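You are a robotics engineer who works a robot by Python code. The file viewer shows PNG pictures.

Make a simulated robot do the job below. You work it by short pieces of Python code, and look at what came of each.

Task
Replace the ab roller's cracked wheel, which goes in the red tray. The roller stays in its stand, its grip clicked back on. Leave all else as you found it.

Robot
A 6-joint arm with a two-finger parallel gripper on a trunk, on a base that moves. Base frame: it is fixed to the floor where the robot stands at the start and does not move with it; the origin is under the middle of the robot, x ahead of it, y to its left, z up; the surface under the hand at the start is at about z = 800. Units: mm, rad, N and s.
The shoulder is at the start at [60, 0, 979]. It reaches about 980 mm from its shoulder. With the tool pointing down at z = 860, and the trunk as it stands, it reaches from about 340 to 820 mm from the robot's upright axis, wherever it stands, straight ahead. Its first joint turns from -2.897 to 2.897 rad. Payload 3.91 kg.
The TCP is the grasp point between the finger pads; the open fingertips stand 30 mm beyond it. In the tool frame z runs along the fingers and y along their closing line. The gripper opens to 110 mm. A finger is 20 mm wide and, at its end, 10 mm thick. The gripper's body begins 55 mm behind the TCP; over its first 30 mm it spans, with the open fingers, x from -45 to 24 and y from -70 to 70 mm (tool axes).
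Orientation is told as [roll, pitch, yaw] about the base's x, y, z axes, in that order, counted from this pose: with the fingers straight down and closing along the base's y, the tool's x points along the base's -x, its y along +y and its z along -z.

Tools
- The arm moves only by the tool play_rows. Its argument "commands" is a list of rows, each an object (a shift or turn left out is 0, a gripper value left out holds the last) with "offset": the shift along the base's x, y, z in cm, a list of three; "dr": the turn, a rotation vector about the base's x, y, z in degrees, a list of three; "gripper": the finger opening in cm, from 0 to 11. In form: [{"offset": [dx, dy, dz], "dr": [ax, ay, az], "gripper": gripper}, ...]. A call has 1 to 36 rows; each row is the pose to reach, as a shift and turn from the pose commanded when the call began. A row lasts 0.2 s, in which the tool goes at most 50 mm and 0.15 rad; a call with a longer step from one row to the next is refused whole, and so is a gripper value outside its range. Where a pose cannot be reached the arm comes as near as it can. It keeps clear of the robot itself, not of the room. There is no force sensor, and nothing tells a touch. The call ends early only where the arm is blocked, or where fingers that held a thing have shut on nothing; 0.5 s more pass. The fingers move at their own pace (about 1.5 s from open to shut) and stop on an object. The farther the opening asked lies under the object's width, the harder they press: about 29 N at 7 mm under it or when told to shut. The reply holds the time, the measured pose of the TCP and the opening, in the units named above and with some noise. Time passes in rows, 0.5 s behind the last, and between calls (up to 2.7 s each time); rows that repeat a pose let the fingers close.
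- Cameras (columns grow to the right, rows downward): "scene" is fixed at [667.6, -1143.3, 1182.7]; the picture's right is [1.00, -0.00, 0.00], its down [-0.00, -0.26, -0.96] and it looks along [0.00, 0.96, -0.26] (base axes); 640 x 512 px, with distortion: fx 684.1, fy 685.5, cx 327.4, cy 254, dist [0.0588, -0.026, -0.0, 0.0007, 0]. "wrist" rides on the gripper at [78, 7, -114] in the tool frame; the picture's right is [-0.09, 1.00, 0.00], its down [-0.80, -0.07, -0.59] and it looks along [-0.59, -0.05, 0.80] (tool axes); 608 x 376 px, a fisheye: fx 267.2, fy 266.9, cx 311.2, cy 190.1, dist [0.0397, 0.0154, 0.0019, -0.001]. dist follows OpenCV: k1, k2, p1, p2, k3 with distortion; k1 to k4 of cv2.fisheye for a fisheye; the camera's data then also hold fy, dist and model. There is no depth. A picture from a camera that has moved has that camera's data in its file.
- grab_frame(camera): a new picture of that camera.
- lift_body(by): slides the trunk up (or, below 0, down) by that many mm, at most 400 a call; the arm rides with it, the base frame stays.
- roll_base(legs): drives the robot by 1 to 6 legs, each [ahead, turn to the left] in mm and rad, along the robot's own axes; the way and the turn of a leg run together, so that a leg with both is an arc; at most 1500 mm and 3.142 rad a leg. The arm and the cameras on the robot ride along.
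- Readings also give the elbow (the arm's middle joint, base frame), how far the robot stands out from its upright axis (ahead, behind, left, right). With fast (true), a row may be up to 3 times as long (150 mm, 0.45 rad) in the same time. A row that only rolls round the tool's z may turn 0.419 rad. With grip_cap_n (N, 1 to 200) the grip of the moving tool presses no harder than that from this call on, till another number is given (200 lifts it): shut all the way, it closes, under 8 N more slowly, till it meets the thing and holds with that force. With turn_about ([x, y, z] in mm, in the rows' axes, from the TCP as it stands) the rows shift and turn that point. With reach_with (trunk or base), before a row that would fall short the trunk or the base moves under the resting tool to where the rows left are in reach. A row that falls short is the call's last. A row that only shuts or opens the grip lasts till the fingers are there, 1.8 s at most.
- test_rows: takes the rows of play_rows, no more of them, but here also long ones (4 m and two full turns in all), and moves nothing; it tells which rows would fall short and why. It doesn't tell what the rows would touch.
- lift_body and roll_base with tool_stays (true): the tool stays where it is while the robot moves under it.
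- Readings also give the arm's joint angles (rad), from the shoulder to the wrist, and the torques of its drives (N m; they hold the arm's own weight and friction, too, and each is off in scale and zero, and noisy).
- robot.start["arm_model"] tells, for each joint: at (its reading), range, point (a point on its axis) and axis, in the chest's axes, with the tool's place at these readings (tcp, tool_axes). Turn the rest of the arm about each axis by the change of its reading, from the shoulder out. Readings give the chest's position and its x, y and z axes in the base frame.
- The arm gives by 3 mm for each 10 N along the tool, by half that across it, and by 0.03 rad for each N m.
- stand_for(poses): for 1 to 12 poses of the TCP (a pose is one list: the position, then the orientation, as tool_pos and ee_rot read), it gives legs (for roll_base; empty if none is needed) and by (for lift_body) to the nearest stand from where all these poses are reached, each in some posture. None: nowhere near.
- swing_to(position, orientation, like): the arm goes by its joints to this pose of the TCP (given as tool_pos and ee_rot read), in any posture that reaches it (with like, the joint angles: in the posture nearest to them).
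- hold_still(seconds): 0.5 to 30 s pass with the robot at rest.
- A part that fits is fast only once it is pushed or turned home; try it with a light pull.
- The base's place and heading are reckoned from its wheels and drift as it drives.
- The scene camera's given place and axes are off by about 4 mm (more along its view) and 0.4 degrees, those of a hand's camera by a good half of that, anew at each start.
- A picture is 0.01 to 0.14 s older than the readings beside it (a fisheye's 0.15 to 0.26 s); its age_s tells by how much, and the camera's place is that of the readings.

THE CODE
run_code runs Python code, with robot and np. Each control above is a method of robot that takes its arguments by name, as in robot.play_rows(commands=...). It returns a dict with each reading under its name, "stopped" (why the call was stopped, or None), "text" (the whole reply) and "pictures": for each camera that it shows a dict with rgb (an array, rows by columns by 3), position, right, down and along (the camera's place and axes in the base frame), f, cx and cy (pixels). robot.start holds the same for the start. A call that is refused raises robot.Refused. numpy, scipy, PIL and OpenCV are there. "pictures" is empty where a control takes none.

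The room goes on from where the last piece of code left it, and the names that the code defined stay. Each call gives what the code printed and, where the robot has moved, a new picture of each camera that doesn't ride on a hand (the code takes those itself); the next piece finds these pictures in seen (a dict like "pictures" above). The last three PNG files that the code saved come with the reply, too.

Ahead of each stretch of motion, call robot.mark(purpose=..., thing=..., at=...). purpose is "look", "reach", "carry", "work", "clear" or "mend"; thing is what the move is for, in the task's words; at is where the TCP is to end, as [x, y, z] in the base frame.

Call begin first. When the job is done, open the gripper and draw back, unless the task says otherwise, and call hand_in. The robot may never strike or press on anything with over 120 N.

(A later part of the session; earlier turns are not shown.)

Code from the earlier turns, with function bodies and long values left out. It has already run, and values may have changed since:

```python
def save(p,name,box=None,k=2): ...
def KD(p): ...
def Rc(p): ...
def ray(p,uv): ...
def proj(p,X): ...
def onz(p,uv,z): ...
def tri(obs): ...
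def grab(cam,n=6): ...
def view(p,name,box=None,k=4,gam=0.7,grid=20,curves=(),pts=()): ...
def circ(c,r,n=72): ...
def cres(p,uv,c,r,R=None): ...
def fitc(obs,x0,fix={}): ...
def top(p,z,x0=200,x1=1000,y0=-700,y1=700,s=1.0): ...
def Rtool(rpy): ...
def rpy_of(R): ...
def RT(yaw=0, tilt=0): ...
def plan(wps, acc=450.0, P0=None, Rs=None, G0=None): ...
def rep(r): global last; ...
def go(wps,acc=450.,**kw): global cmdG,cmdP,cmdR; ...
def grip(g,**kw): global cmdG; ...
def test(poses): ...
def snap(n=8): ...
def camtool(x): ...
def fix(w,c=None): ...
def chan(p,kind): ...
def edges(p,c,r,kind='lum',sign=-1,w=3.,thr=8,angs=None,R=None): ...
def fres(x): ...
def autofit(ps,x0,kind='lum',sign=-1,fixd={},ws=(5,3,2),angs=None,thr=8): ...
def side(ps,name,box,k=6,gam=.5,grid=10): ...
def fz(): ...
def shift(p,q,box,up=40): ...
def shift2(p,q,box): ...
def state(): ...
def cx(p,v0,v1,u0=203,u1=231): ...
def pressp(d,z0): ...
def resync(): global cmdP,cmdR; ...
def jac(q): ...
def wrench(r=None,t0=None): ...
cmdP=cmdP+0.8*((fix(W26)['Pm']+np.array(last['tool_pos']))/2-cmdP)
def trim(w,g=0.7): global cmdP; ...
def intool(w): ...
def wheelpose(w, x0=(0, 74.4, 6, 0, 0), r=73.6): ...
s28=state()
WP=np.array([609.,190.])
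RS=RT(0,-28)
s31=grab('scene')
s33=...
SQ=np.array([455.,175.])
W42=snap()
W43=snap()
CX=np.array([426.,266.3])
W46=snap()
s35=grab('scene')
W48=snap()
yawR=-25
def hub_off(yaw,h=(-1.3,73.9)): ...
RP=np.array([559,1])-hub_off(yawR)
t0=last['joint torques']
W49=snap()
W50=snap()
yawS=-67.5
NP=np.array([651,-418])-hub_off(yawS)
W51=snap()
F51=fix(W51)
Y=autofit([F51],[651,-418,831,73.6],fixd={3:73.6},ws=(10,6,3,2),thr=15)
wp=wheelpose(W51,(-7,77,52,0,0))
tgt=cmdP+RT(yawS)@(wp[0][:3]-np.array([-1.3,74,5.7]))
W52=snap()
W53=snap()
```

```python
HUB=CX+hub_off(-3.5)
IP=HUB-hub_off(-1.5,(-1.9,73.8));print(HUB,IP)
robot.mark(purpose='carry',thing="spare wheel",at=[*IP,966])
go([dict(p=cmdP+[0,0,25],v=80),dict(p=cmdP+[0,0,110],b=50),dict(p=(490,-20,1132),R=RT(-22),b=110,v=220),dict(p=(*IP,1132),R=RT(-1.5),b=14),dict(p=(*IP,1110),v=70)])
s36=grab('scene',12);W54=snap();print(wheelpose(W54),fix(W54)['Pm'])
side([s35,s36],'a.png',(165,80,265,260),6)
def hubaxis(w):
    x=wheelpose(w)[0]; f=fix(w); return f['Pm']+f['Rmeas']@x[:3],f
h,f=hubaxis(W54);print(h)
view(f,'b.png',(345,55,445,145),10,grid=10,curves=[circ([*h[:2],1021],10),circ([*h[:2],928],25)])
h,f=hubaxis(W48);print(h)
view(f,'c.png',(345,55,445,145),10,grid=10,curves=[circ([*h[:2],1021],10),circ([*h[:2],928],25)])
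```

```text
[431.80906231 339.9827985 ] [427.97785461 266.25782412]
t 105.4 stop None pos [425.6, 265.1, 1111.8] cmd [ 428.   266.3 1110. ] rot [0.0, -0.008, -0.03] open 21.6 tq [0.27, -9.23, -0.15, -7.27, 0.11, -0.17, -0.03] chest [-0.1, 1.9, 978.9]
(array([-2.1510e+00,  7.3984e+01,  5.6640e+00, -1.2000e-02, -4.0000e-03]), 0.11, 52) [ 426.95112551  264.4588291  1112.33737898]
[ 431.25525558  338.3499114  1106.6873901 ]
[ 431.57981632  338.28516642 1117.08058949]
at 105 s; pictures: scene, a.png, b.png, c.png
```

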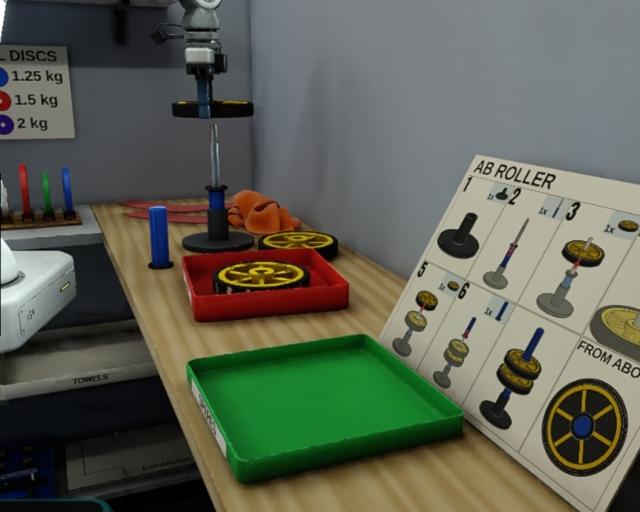

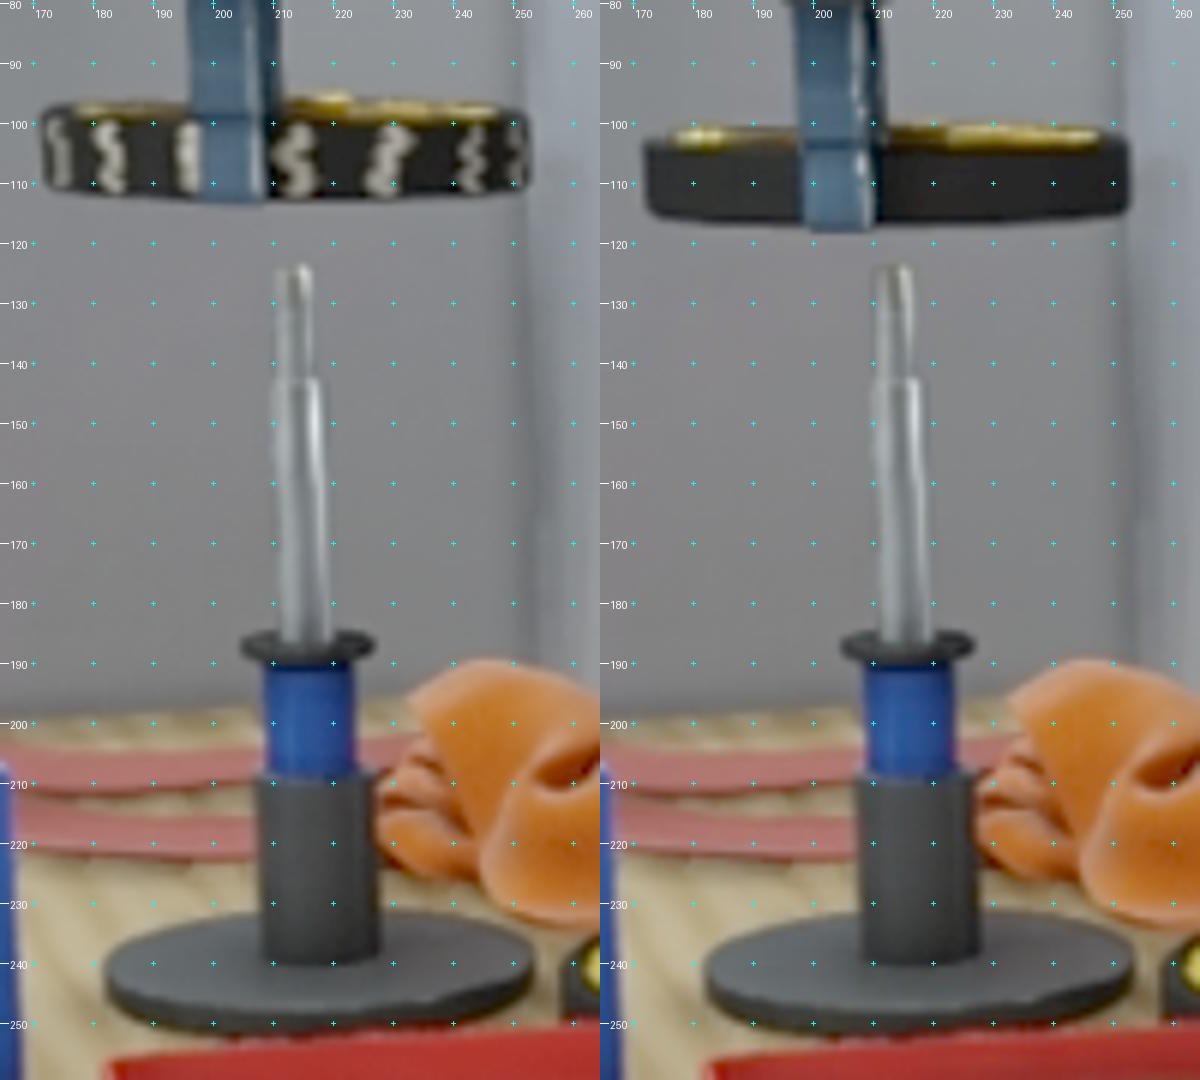

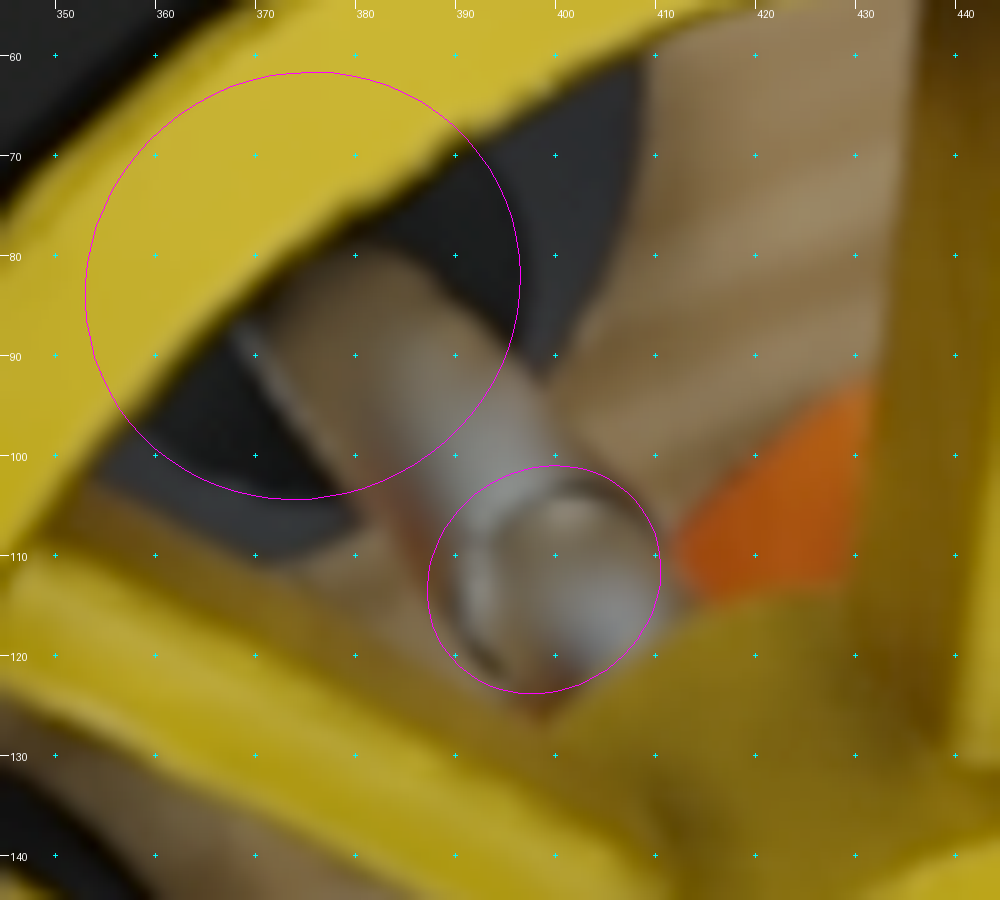

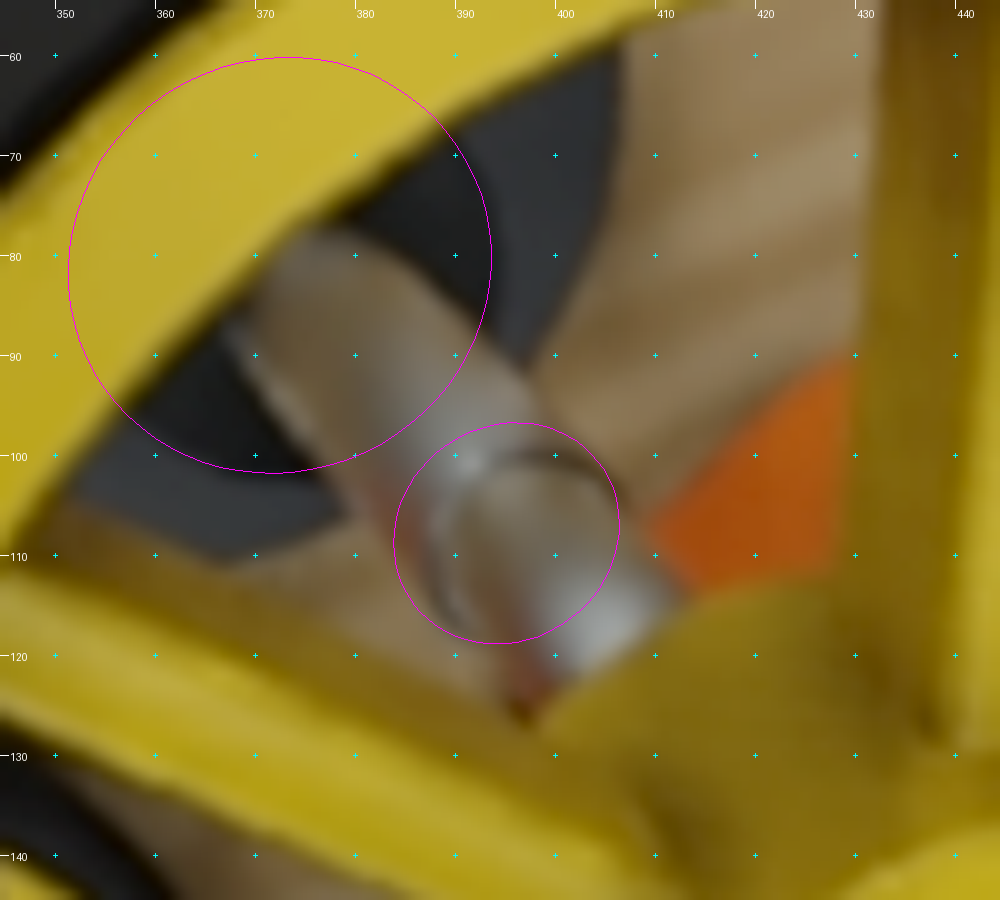

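```python
IP=IP+[0.2,0.8];t0=last['joint torques']
go([dict(p=(*IP,1102),v=30),dict(p=(*IP,1090),v=25),dict(p=(*IP,1063),v=50)]);print(wrench(t0=t0))
W55=snap();h,f=hubaxis(W55);print(h,f['Pm'],wheelpose(W55))
view(f,'a.png',(405,135,485,210),10,grid=10,curves=[circ([*h[:2],1061],6.2),circ([*h[:2],h[2]+4],10.9)])
s37=grab('scene');side([s28,s37],'b.png',(165,100,265,200),6)
```

```text
t 107.3 stop None pos [427.2, 266.0, 1061.6] cmd [ 428.2  267.1 1063. ] rot [0.0, -0.008, -0.03] open 21.6 tq [0.52, -10.44, -0.14, -7.67, 0.12, -0.02, -0.02] chest [-0.2, 1.9, 978.9]
[-0.97 -1.37  1.99  0.2  -0.07 -0.01]
[ 430.25032282  339.29212596 1056.45006274] [ 425.92984455  265.35513502 1062.2308857 ] (array([-2.1820e+00,  7.4036e+01,  5.7160e+00, -1.2000e-02, -4.0000e-03]), 0.11, 52)
at 107 s; pictures: scene, a.png, b.png
```

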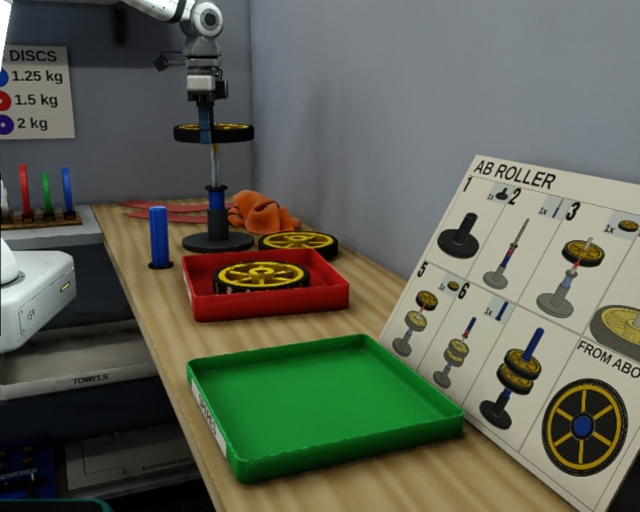

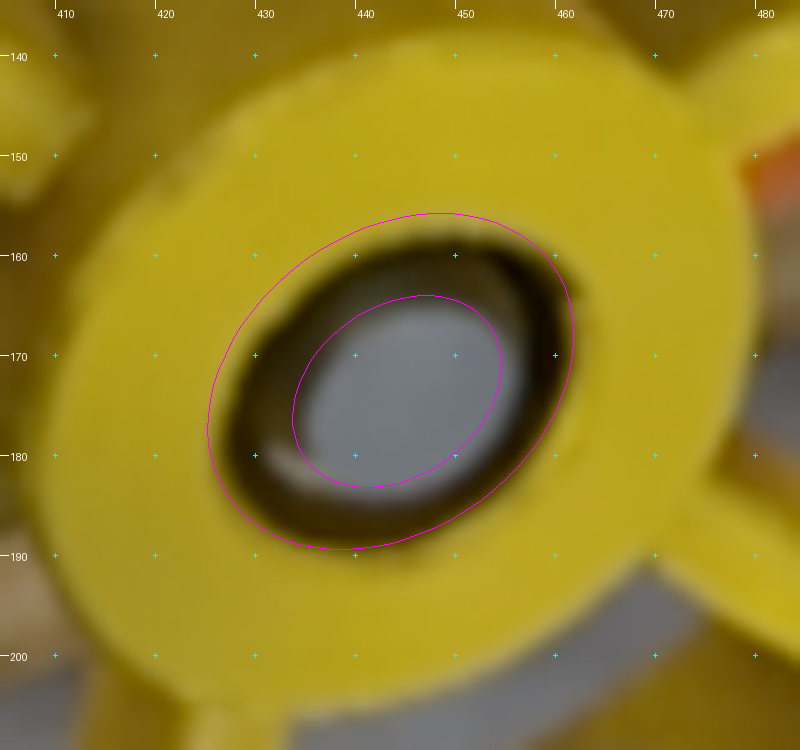

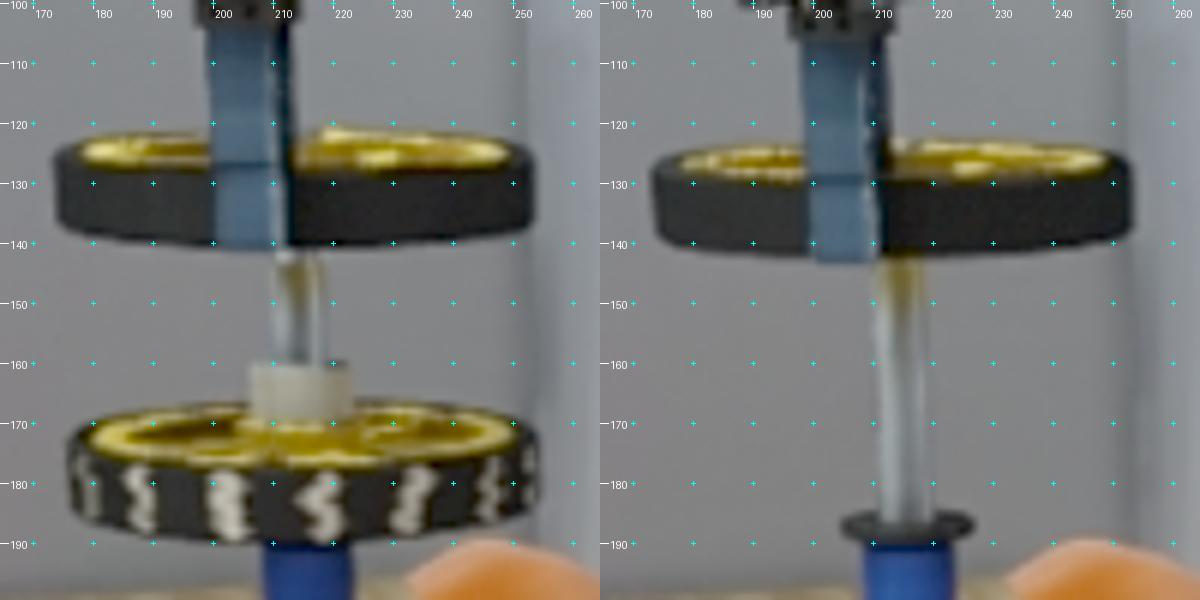

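```python
IP=IP+[0.4,0.3];t0=last['joint torques']
go([dict(p=(*IP,1051),v=15)]);print(wrench(t0=t0))
W56=snap();wp=wheelpose(W56);print(wp)
if last['tool_pos'][2]<1053 and wp[0][2]>5:
    go([dict(p=(*IP,975),v=70),dict(p=(*IP,964.5),v=25)]);print(wrench(t0=W46['last']['joint torques']))
    W57=snap();print(wheelpose(W57),fix(W57)['Pm'])
    side([W56,W57],'a.png',(240,0,580,300),2.3,.7,20)
else: view(W56,'a.png',(240,0,580,300),3)
s38=grab('scene');side([s33,s38],'b.png',(165,100,265,260),6)
```

```text
t 108.6 stop None pos [428.1, 267.3, 1051.5] cmd [ 428.6  267.4 1051. ] rot [0.005, -0.008, -0.028] open 21.6 tq [0.02, -10.02, -0.03, -7.15, 0.17, -0.22, -0.02] chest [-0.2, 1.8, 978.9]
[-1.22  0.48 -1.81  0.07 -0.38 -0.  ]
(array([-2.1820e+00,  7.4035e+01,  5.6860e+00, -1.2000e-02, -4.0000e-03]), 0.12, 52)
t 111.3 stop None pos [428.6, 267.5, 964.7] cmd [428.6 267.4 964.5] rot [0.008, -0.005, -0.026] open 21.6 tq [0.46, -10.06, -0.01, -6.43, 0.03, -0.27, 0.04] chest [-0.3, 1.7, 978.9]
[ 0.93 -1.23 -0.14  0.45 -0.1  -0.03]
(array([-2.1770e+00,  7.3983e+01,  5.4500e+00, -9.0000e-03, -6.0000e-03]), 0.1, 49) [427.91900671 266.41380208 965.73041411]
at 111 s; pictures: scene, a.png, b.png
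```

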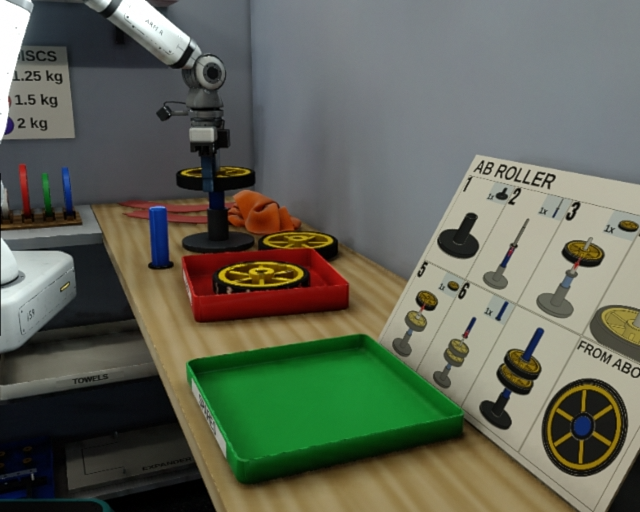

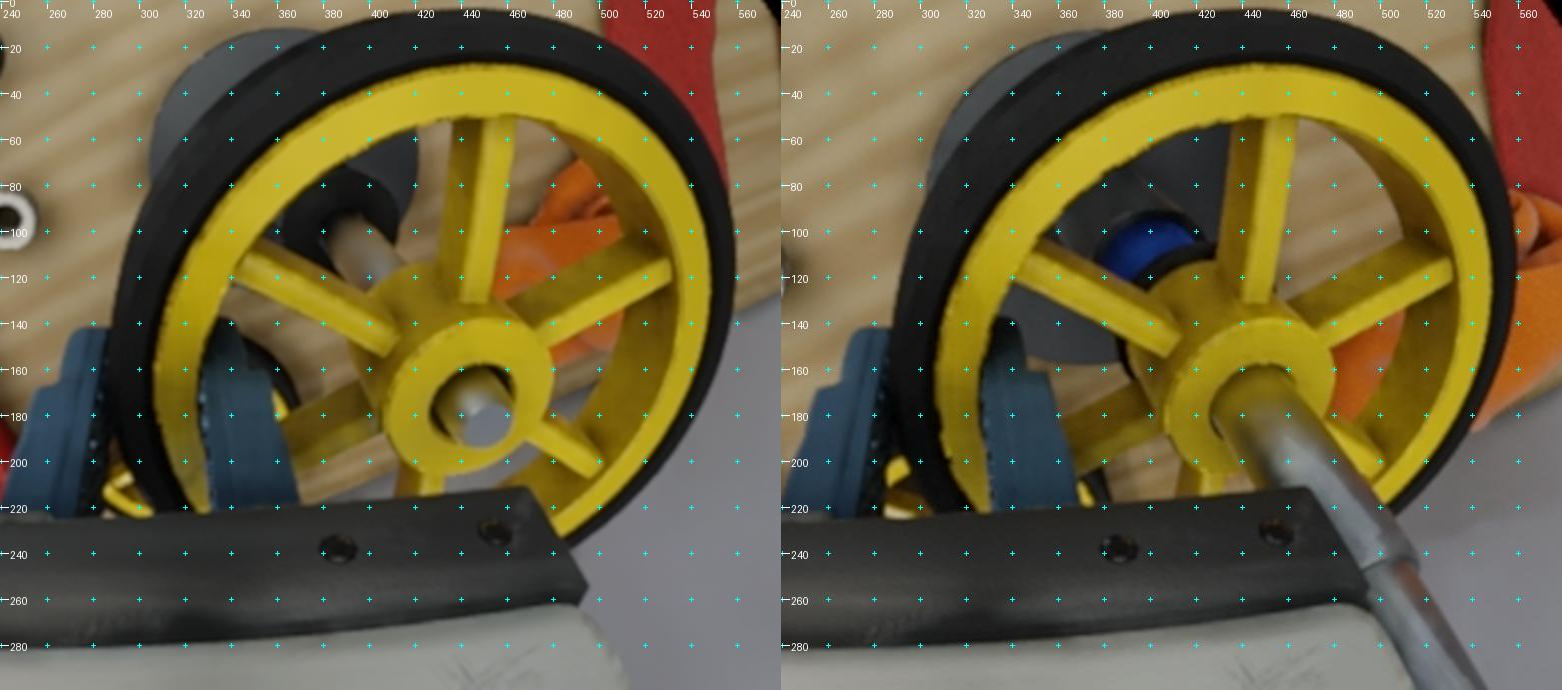

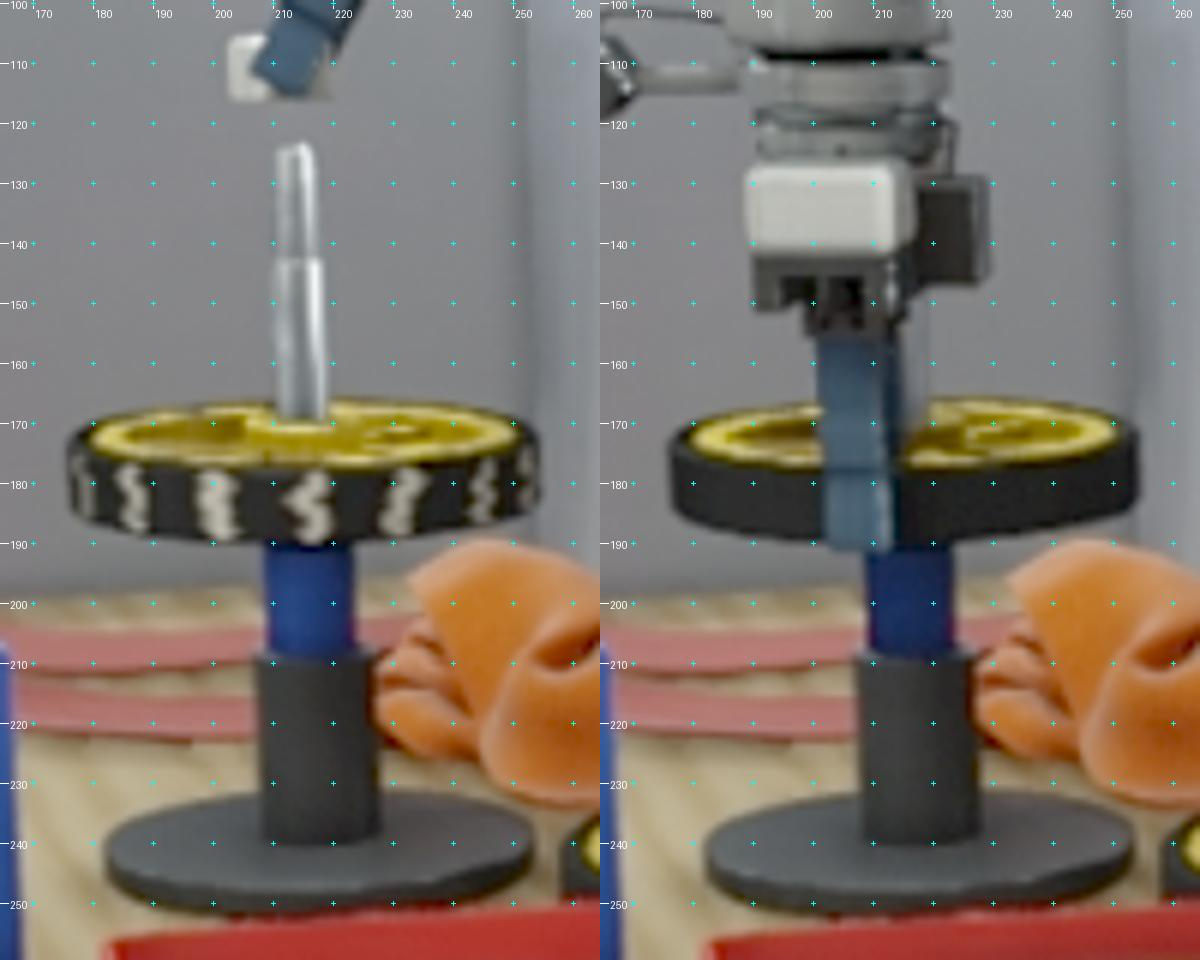

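```python
robot.mark(purpose='clear',thing="spare wheel",at=[*IP,1020])
grip(42)
W58=snap();print(wheelpose(W58))
robot.mark(purpose='reach',thing="spacer",at=[*SQ,833.5])
go([dict(p=(*IP,1025),v=110,b=18),dict(p=(442,180,1025),R=RT(-1.5,-6),b=30,g=54,v=160),dict(p=(*SQ,890),R=RS,b=20,v=190),dict(p=(*SQ,858),v=100)])
W59=snap();F59=fix(W59)
def spacer(w,c,z):
    f=fix(w); return autofit([f],[*c,z,17.5],'b',-1,fixd={2:z},thr=6),f['Pm'].round(1)
print(spacer(W59,(442,175),815.7));print(spacer(W43,(442,175),815.7));print(spacer(W42,(442,175),815.7))
side([W43,W59],'a.png',(230,80,390,230),4.5,.7,10)
```

```text
t 112.1 stop None pos [429.0, 267.0, 964.3] cmd [428.6 267.4 964.5] rot [0.003, -0.005, -0.026] open 42.4 tq [0.3, -10.65, -0.19, -6.12, 0.04, 0.1, -0.02] chest [-0.2, 1.8, 978.9]
(array([-1.6170e+00,  7.3373e+01,  4.5060e+00, -6.0000e-03, -4.0000e-03]), 0.09, 48)
t 115.0 stop None pos [455.5, 175.2, 857.8] cmd [455. 175. 858.] rot [0.001, 0.482, 0.001] open 54.8 tq [-0.16, -13.78, -0.08, -4.47, 0.13, 0.49, 0.01] chest [-0.3, 1.7, 978.9]
((array([440.8, 173.4, 815.7,  17.7]), np.float64(0.49), [72]), array([454.8, 173.8, 858.5]))
((array([439.9, 174. , 815.7,  17.8]), np.float64(0.46), [72]), array([454.3, 174.7, 831.1]))
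((array([439.8, 173.4, 815.7,  17.7]), np.float64(0.51), [72]), array([453.9, 173.8, 831.2]))
at 115 s; pictures: scene, a.png
```

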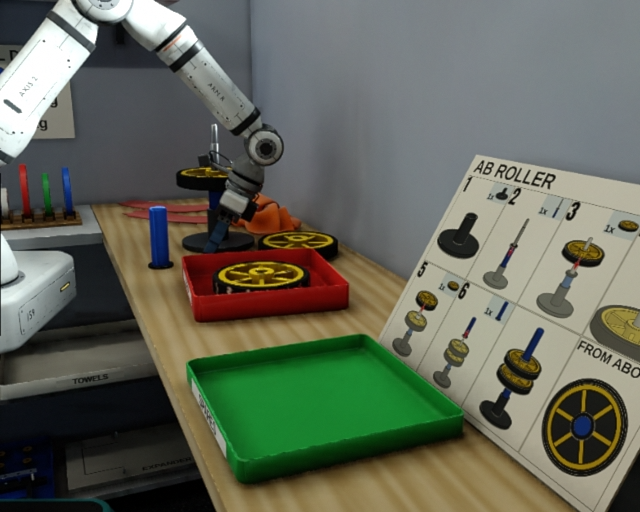

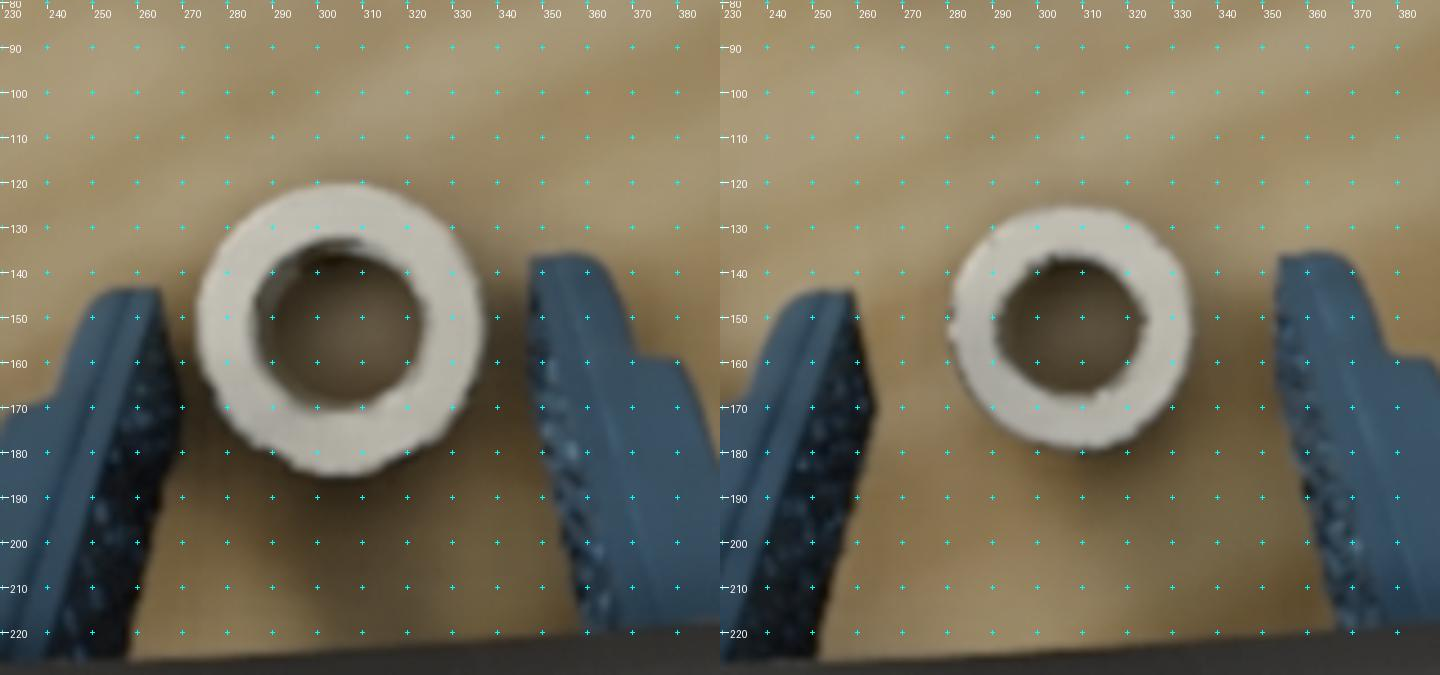

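```python
SQ2=np.array([454.2,175.])
go([dict(p=(*SQ2,834),v=60)])
grip(0)
W60=snap();print(spacer(W60,(441,174),815.7))
assert 33<last['opening']<37
SX2=np.array([443.8,340.6])
robot.mark(purpose='carry',thing="spacer",at=[*SX2,1002])
go([dict(p=(*SQ2,850),v=80),dict(p=(*SQ2,1125),b=55),dict(p=(*SX2,1125),b=12),dict(p=(*SX2,1106),v=70)])
W61=snap();F61=fix(W61);s39=grab('scene')
zs=F61['Pm'][2]-18.3
print(spacer(W61,(430.5,340.5),zs))
print('top',autofit([F61],[430.5,340.5,1061,6.2],'b',fixd={2:1061}))
view(F61,'a.png',(250,100,370,210),8,grid=10)
side([s33,s39],'b.png',(180,70,260,200),7,.6,10)
```

```text
t 116.0 stop None pos [453.9, 175.8, 834.3] cmd [454.2 175.  834. ] rot [0.002, 0.48, -0.002] open 54.8 tq [0.37, -13.87, -0.14, -4.25, 0.09, 0.56, -0.02] chest [-0.1, 1.9, 978.9]
t 117.2 stop None pos [454.3, 175.6, 834.5] cmd [454.2 175.  834. ] rot [0.002, 0.48, -0.002] open 34.7 tq [-0.04, -13.82, -0.13, -4.32, 0.1, 0.63, 0.0] chest [-0.1, 1.7, 978.9]
((array([440.1, 175.2, 815.7,  17.7]), np.float64(0.56), [72]), array([453.2, 175.5, 833.7]))
t 120.6 stop None pos [443.6, 339.7, 1104.6] cmd [ 443.8  340.6 1106. ] rot [0.001, 0.481, 0.0] open 34.7 tq [-0.26, -14.23, -0.12, -6.56, 0.22, 0.45, 0.02] chest [-0.1, 1.8, 978.9]
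((array([ 431.6,  339.5, 1087.6,   17.6]), np.float64(0.7), [71]), array([ 444.8,  339.8, 1105.9]))
top (array([ 430.4,  340.6, 1061. ,    6.1]), np.float64(0.14), [72])
at 121 s; pictures: scene, a.png, b.png
```

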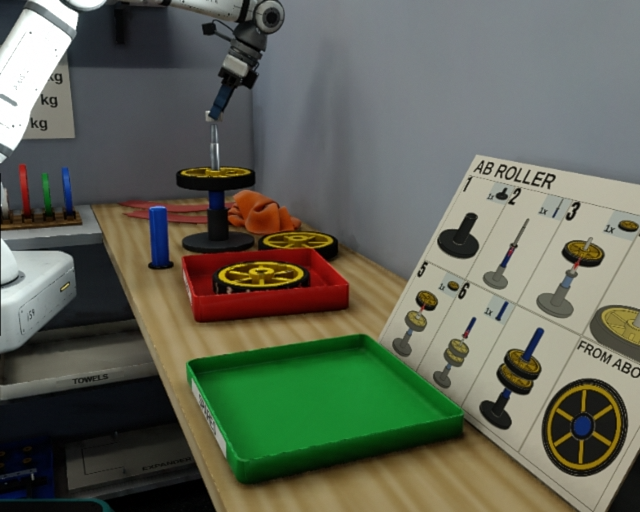

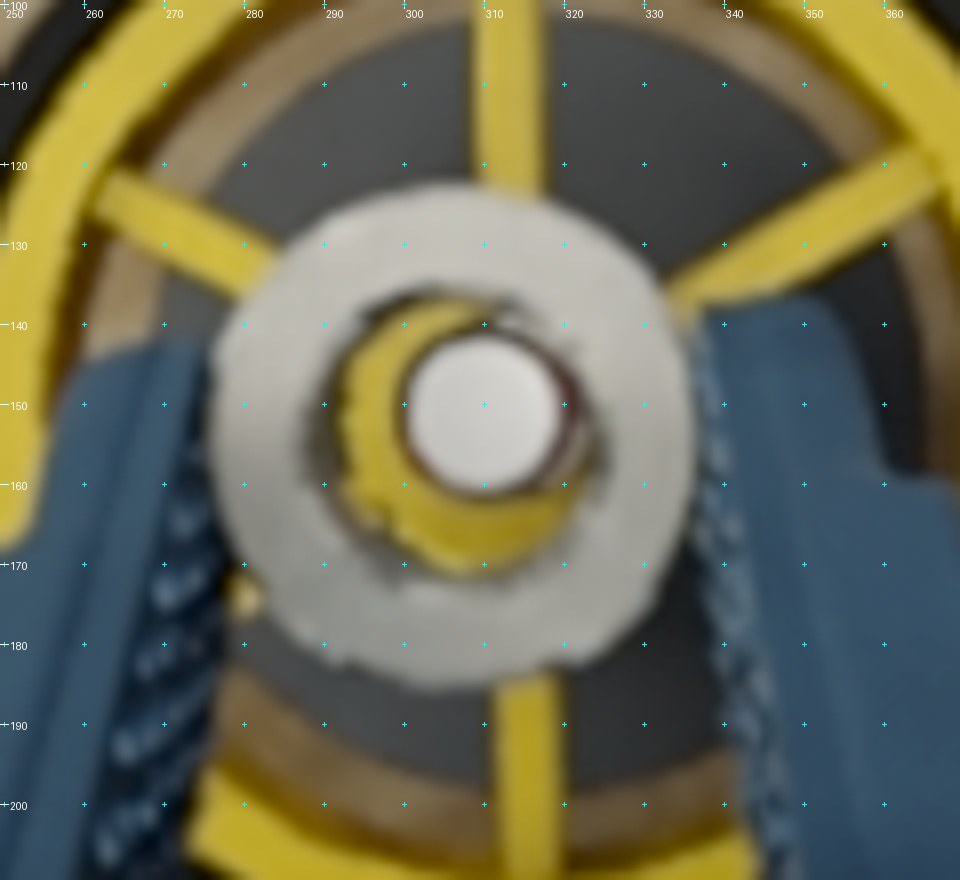

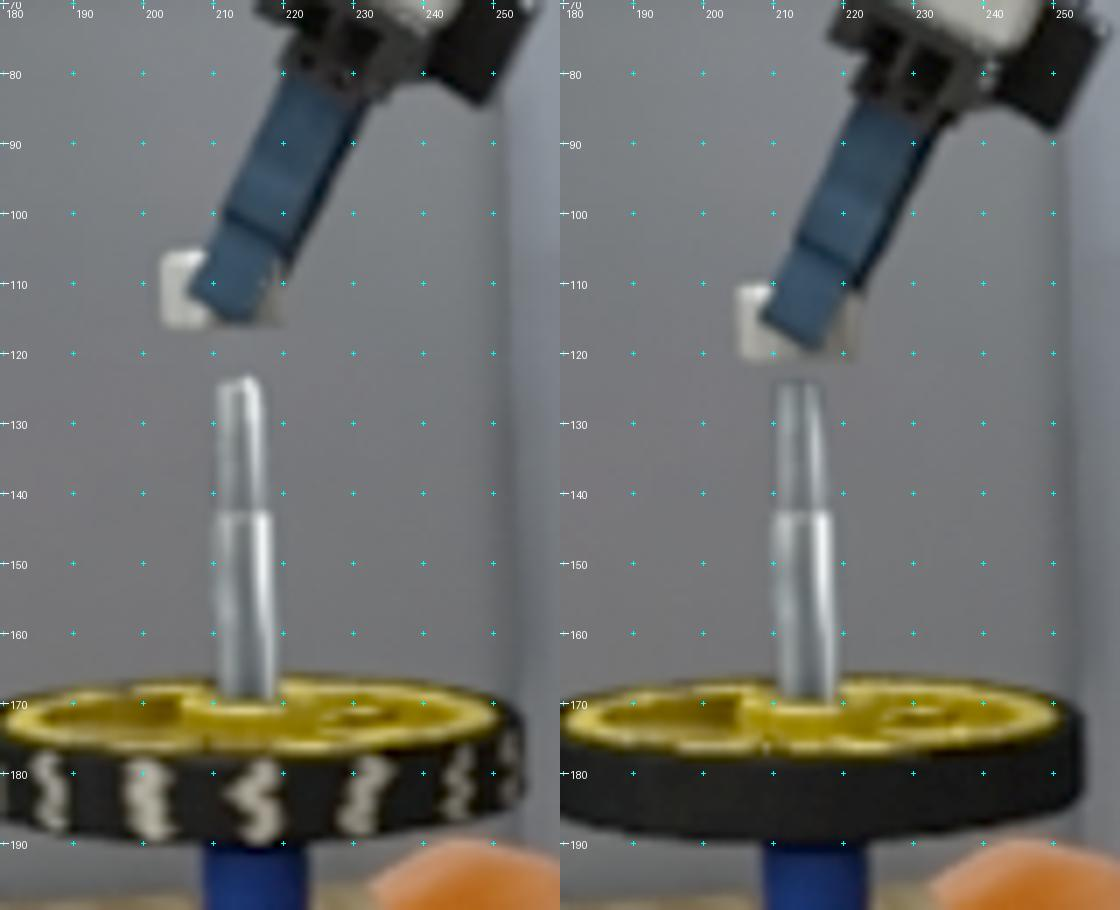

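```python
SX2=SX2+[-1.1,0.9]
go([dict(p=(*SX2,1100),v=25),dict(p=(*SX2,1064),v=50)]);t0=last['joint torques']
W62=snap();F62=fix(W62)
zs=F62['Pm'][2]-18.3
a=spacer(W62,(430.5,340.5),zs);b=autofit([F62],[430.5,340.5,1061,6.2],'b',fixd={2:1061});print(a,b)
view(F62,'a.png',(250,100,370,210),8,grid=10,curves=[circ([*a[0][0][:2],1061],6.2)])
```

```text
t 122.2 stop None pos [442.6, 341.6, 1064.0] cmd [ 442.7  341.5 1064. ] rot [0.003, 0.481, -0.003] open 34.7 tq [-0.15, -13.53, -0.2, -6.11, 0.27, 0.44, -0.02] chest [-0.2, 1.7, 978.9]
((array([ 430.1,  340.3, 1046.2,   17.6]), np.float64(0.73), [67]), array([ 443.4,  340.5, 1064.5])) (array([ 430.5,  339.2, 1061. ,    6.1]), np.float64(0.13), [71])
at 122 s; pictures: scene, a.png
```

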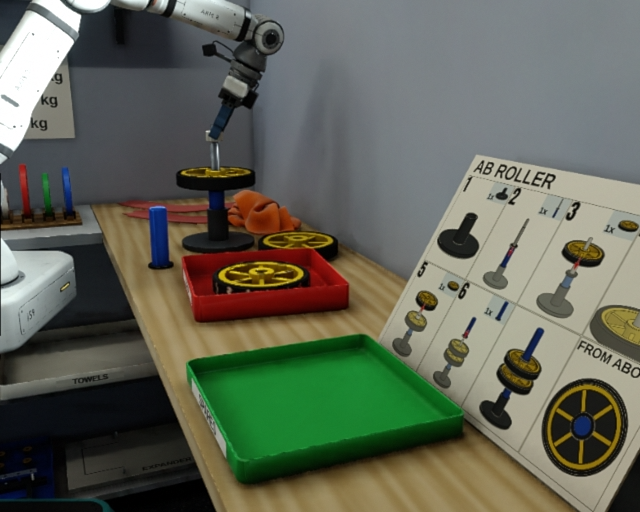

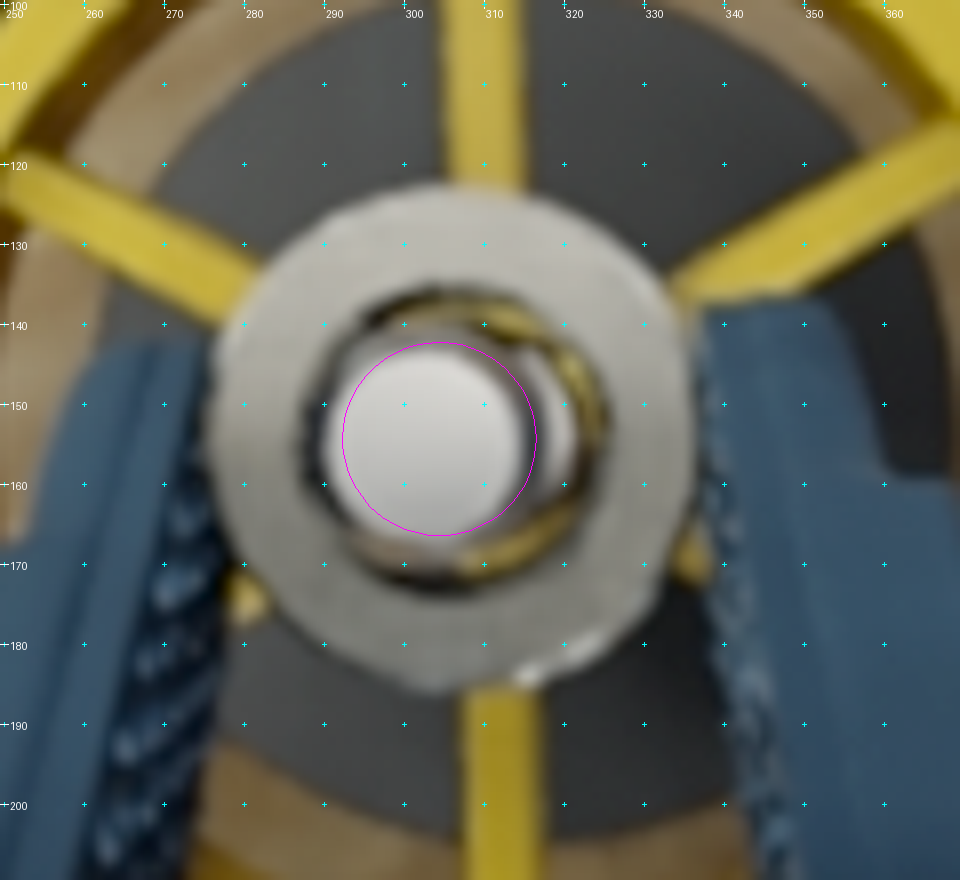

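```python
SX2=SX2+[0.4,-1.0]
go([dict(p=(*SX2,1062),v=10),dict(p=(*SX2,1051),v=18)]);print(wrench(t0=t0))
W63=snap()
if last['tool_pos'][2]<1053.5:
    go([dict(p=(*SX2,1012),v=60),dict(p=(*SX2,1002),v=25)]);print(wrench(t0=t0))
W64=snap();s40=grab('scene');print(fix(W64)['Pm'])
side([W63,W64],'a.png',(230,90,390,230),4.5,.7,10)
side([s31,s40],'b.png',(180,100,260,200),8,.6,10)
```

```text
t 123.6 stop None pos [443.7, 340.7, 1052.3] cmd [ 443.1  340.5 1051. ] rot [0.002, 0.484, 0.0] open 34.7 tq [-0.19, -13.66, -0.03, -6.62, 0.35, 0.39, 0.03] chest [-0.2, 1.7, 978.9]
[ 1.31  1.2   0.93 -0.15  0.15  0.02]
t 125.2 stop None pos [443.8, 341.0, 1002.9] cmd [ 443.1  340.5 1002. ] rot [0.002, 0.484, 0.0] open 34.7 tq [0.12, -14.15, -0.02, -6.07, 0.27, 0.39, -0.02] chest [-0.2, 1.8, 978.9]
[-1.19 -1.38  0.35  0.27 -0.29 -0.14]
[ 442.98509353  339.63249036 1003.55660388]
at 125 s; pictures: scene, a.png, b.png
```

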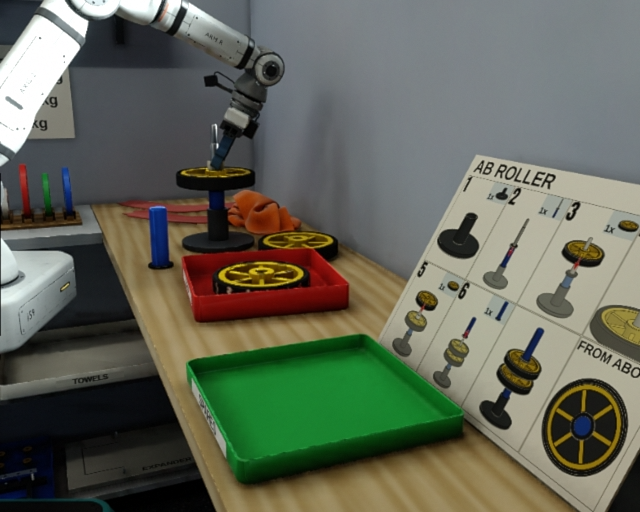

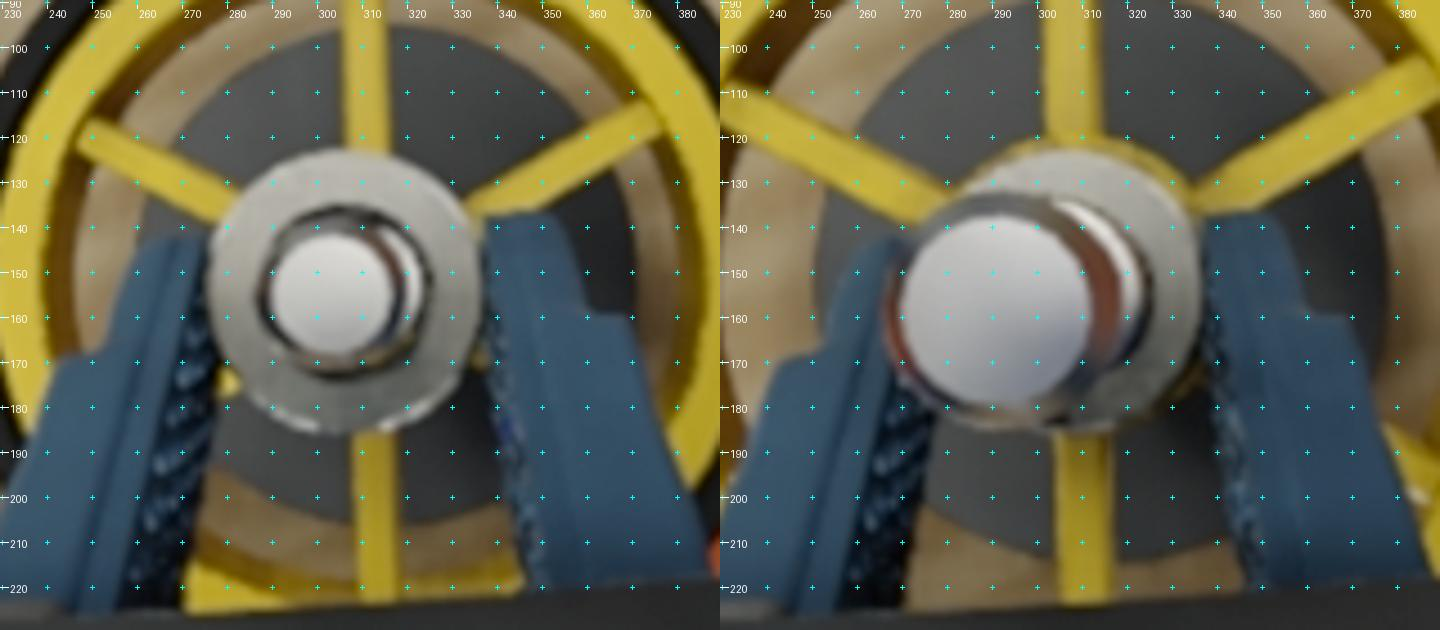

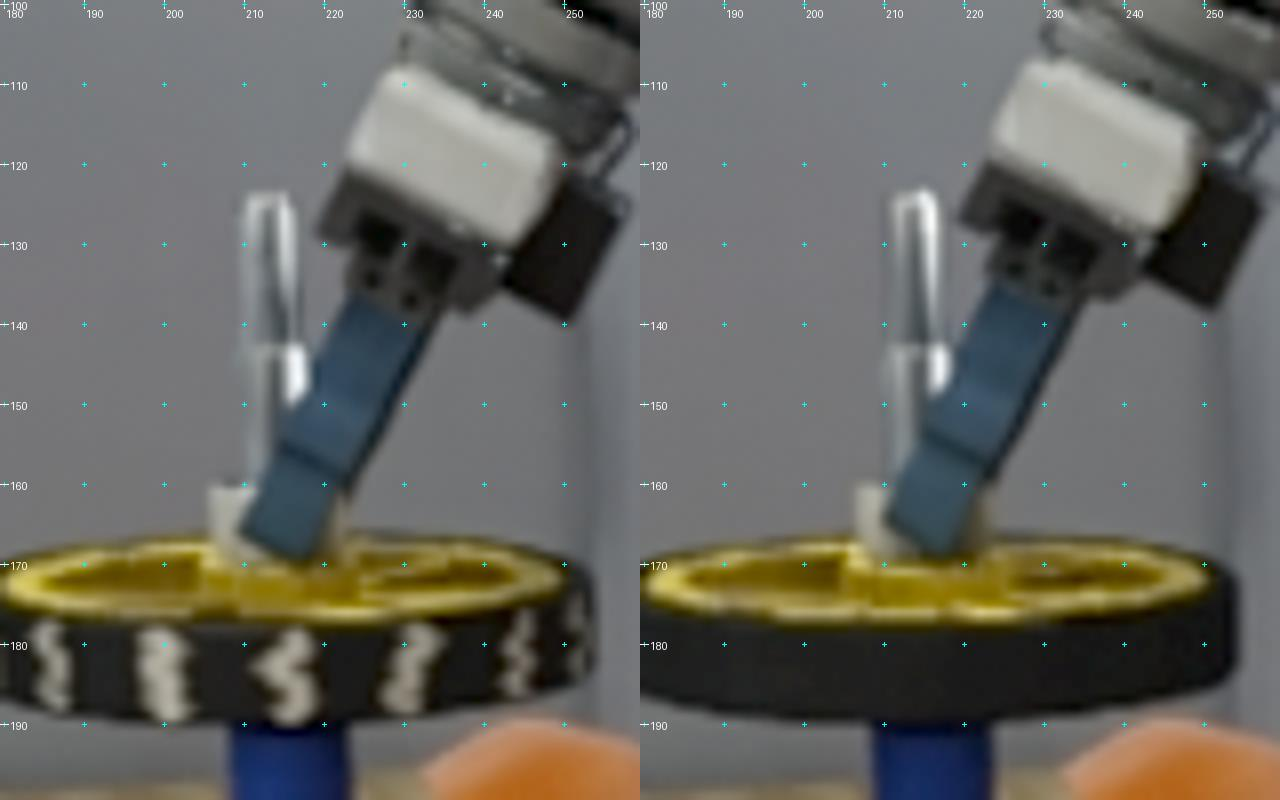

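```python
robot.mark(purpose='clear',thing="spacer",at=[500,340,1065])
grip(50)
robot.mark(purpose='reach',thing="upper wheel",at=[*WP,834])
go([dict(p=cmdP+[10,0,22],v=90,b=8),dict(p=(500,340,1065),b=25,v=150),dict(p=(560,240,1030),R=RT(0,-14),b=50,g=38),dict(p=(*WP,915),R=RT(-1.5),b=20),dict(p=(*WP,875),v=110)])
W65=snap();wp=wheelpose(W65,(-1,74,47,0,0));print(wp)
tgt=cmdP+RT(-1.5)@(wp[0][:3]-np.array([-1.4,74,5.8]));print(tgt)
assert np.linalg.norm(tgt-[609,190,834])<4
go([dict(p=tgt+[0,0,25],v=70,b=6),dict(p=tgt,v=60)])
grip(0)
W66=snap();print(wheelpose(W66))
side([W65,W66],'a.png',(200,0,580,300),2.,.7,20)
```

```text
t 125.9 stop None pos [444.0, 341.1, 1002.6] cmd [ 443.1  340.5 1002. ] rot [0.002, 0.484, 0.0] open 49.9 tq [-0.08, -14.38, -0.13, -6.19, 0.27, 0.51, 0.0] chest [-0.2, 1.8, 978.9]
t 129.0 stop None pos [608.1, 189.9, 875.4] cmd [609. 190. 875.] rot [0.006, -0.005, -0.03] open 37.7 tq [-0.09, -15.44, -0.06, -5.63, 0.0, -0.01, 0.03] chest [-0.2, 1.8, 978.9]
(array([-5.0500e-01,  7.4959e+01,  4.6944e+01, -1.0000e-03, -2.0000e-03]), 0.11, 65)
[608.13041039 190.98209974 833.856     ]
t 130.3 stop None pos [608.6, 192.1, 834.3] cmd [608.1 191.  833.9] rot [0.006, -0.005, -0.03] open 37.7 tq [-0.21, -15.34, -0.15, -5.67, 0.01, -0.05, 0.02] chest [-0.2, 1.8, 978.9]
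t 131.1 stop None pos [609.1, 191.4, 834.0] cmd [608.1 191.  833.9] rot [0.006, -0.004, -0.031] open 21.5 tq [-0.18, -15.35, -0.05, -5.76, -0.05, 0.06, 0.02] chest [-0.1, 1.8, 978.9]
(array([-1.2650e+00,  7.3886e+01,  6.8190e+00, -1.0000e-03, -4.0000e-03]), 0.1, 48)
at 131 s; pictures: scene, a.png
```

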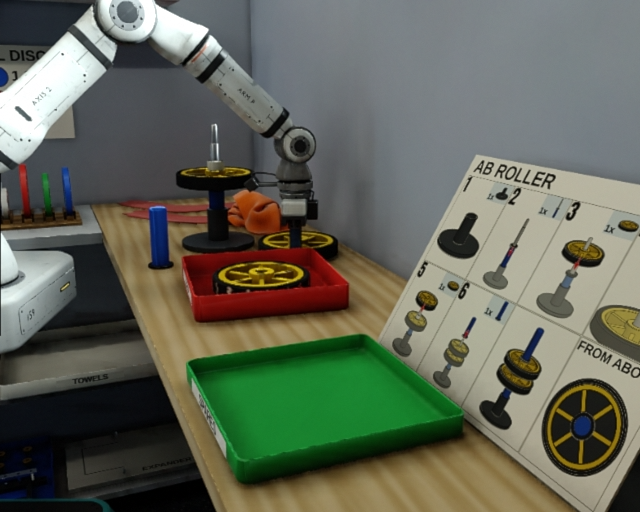

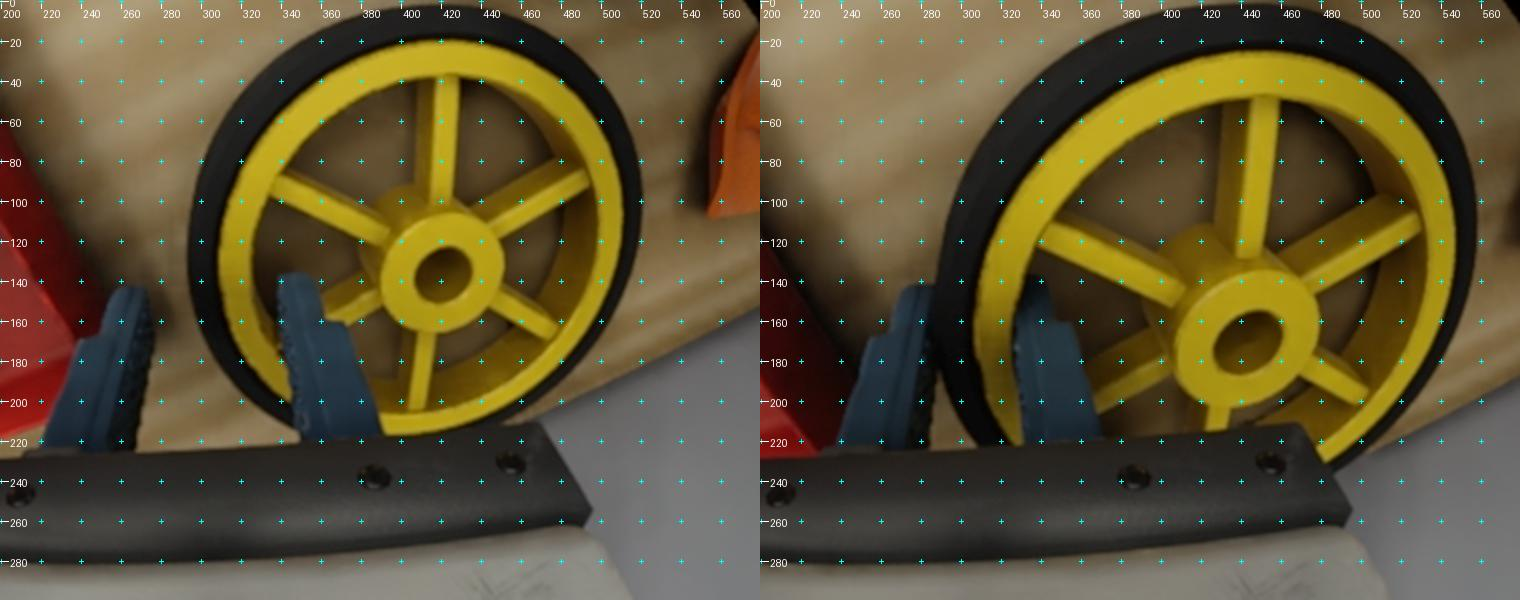

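```python
IP2=np.array([429.0,266.8])
robot.mark(purpose='carry',thing="upper wheel",at=[*IP2,1022])
go([dict(p=cmdP+[0,0,25],v=80),dict(p=(*cmdP[:2],1133),b=50),dict(p=(*IP2,1133),b=14),dict(p=(*IP2,1111),v=70)])
s41=grab('scene',12);W67=snap();print(wheelpose(W67),fix(W67)['Pm'])
side([s36,s41],'a.png',(165,80,265,200),6)
h,f=hubaxis(W67);print(h)
view(f,'b.png',(345,55,445,145),10,grid=10,curves=[circ([*h[:2],1021],10),circ([*h[:2],984.5],17.6)])
```

```text
t 134.8 stop None pos [432.1, 268.3, 1111.5] cmd [ 429.   266.8 1111. ] rot [0.002, -0.004, -0.029] open 21.5 tq [-0.36, -10.11, -0.02, -7.38, 0.12, -0.18, -0.01] chest [-0.1, 1.8, 978.9]
(array([-1.2740e+00,  7.3836e+01,  6.7260e+00, -3.0000e-03, -2.0000e-03]), 0.1, 52) [ 428.97484117  267.63361866 1111.35151201]
[ 432.30518984  341.41636522 1104.74604938]
at 135 s; pictures: scene, a.png, b.png
```

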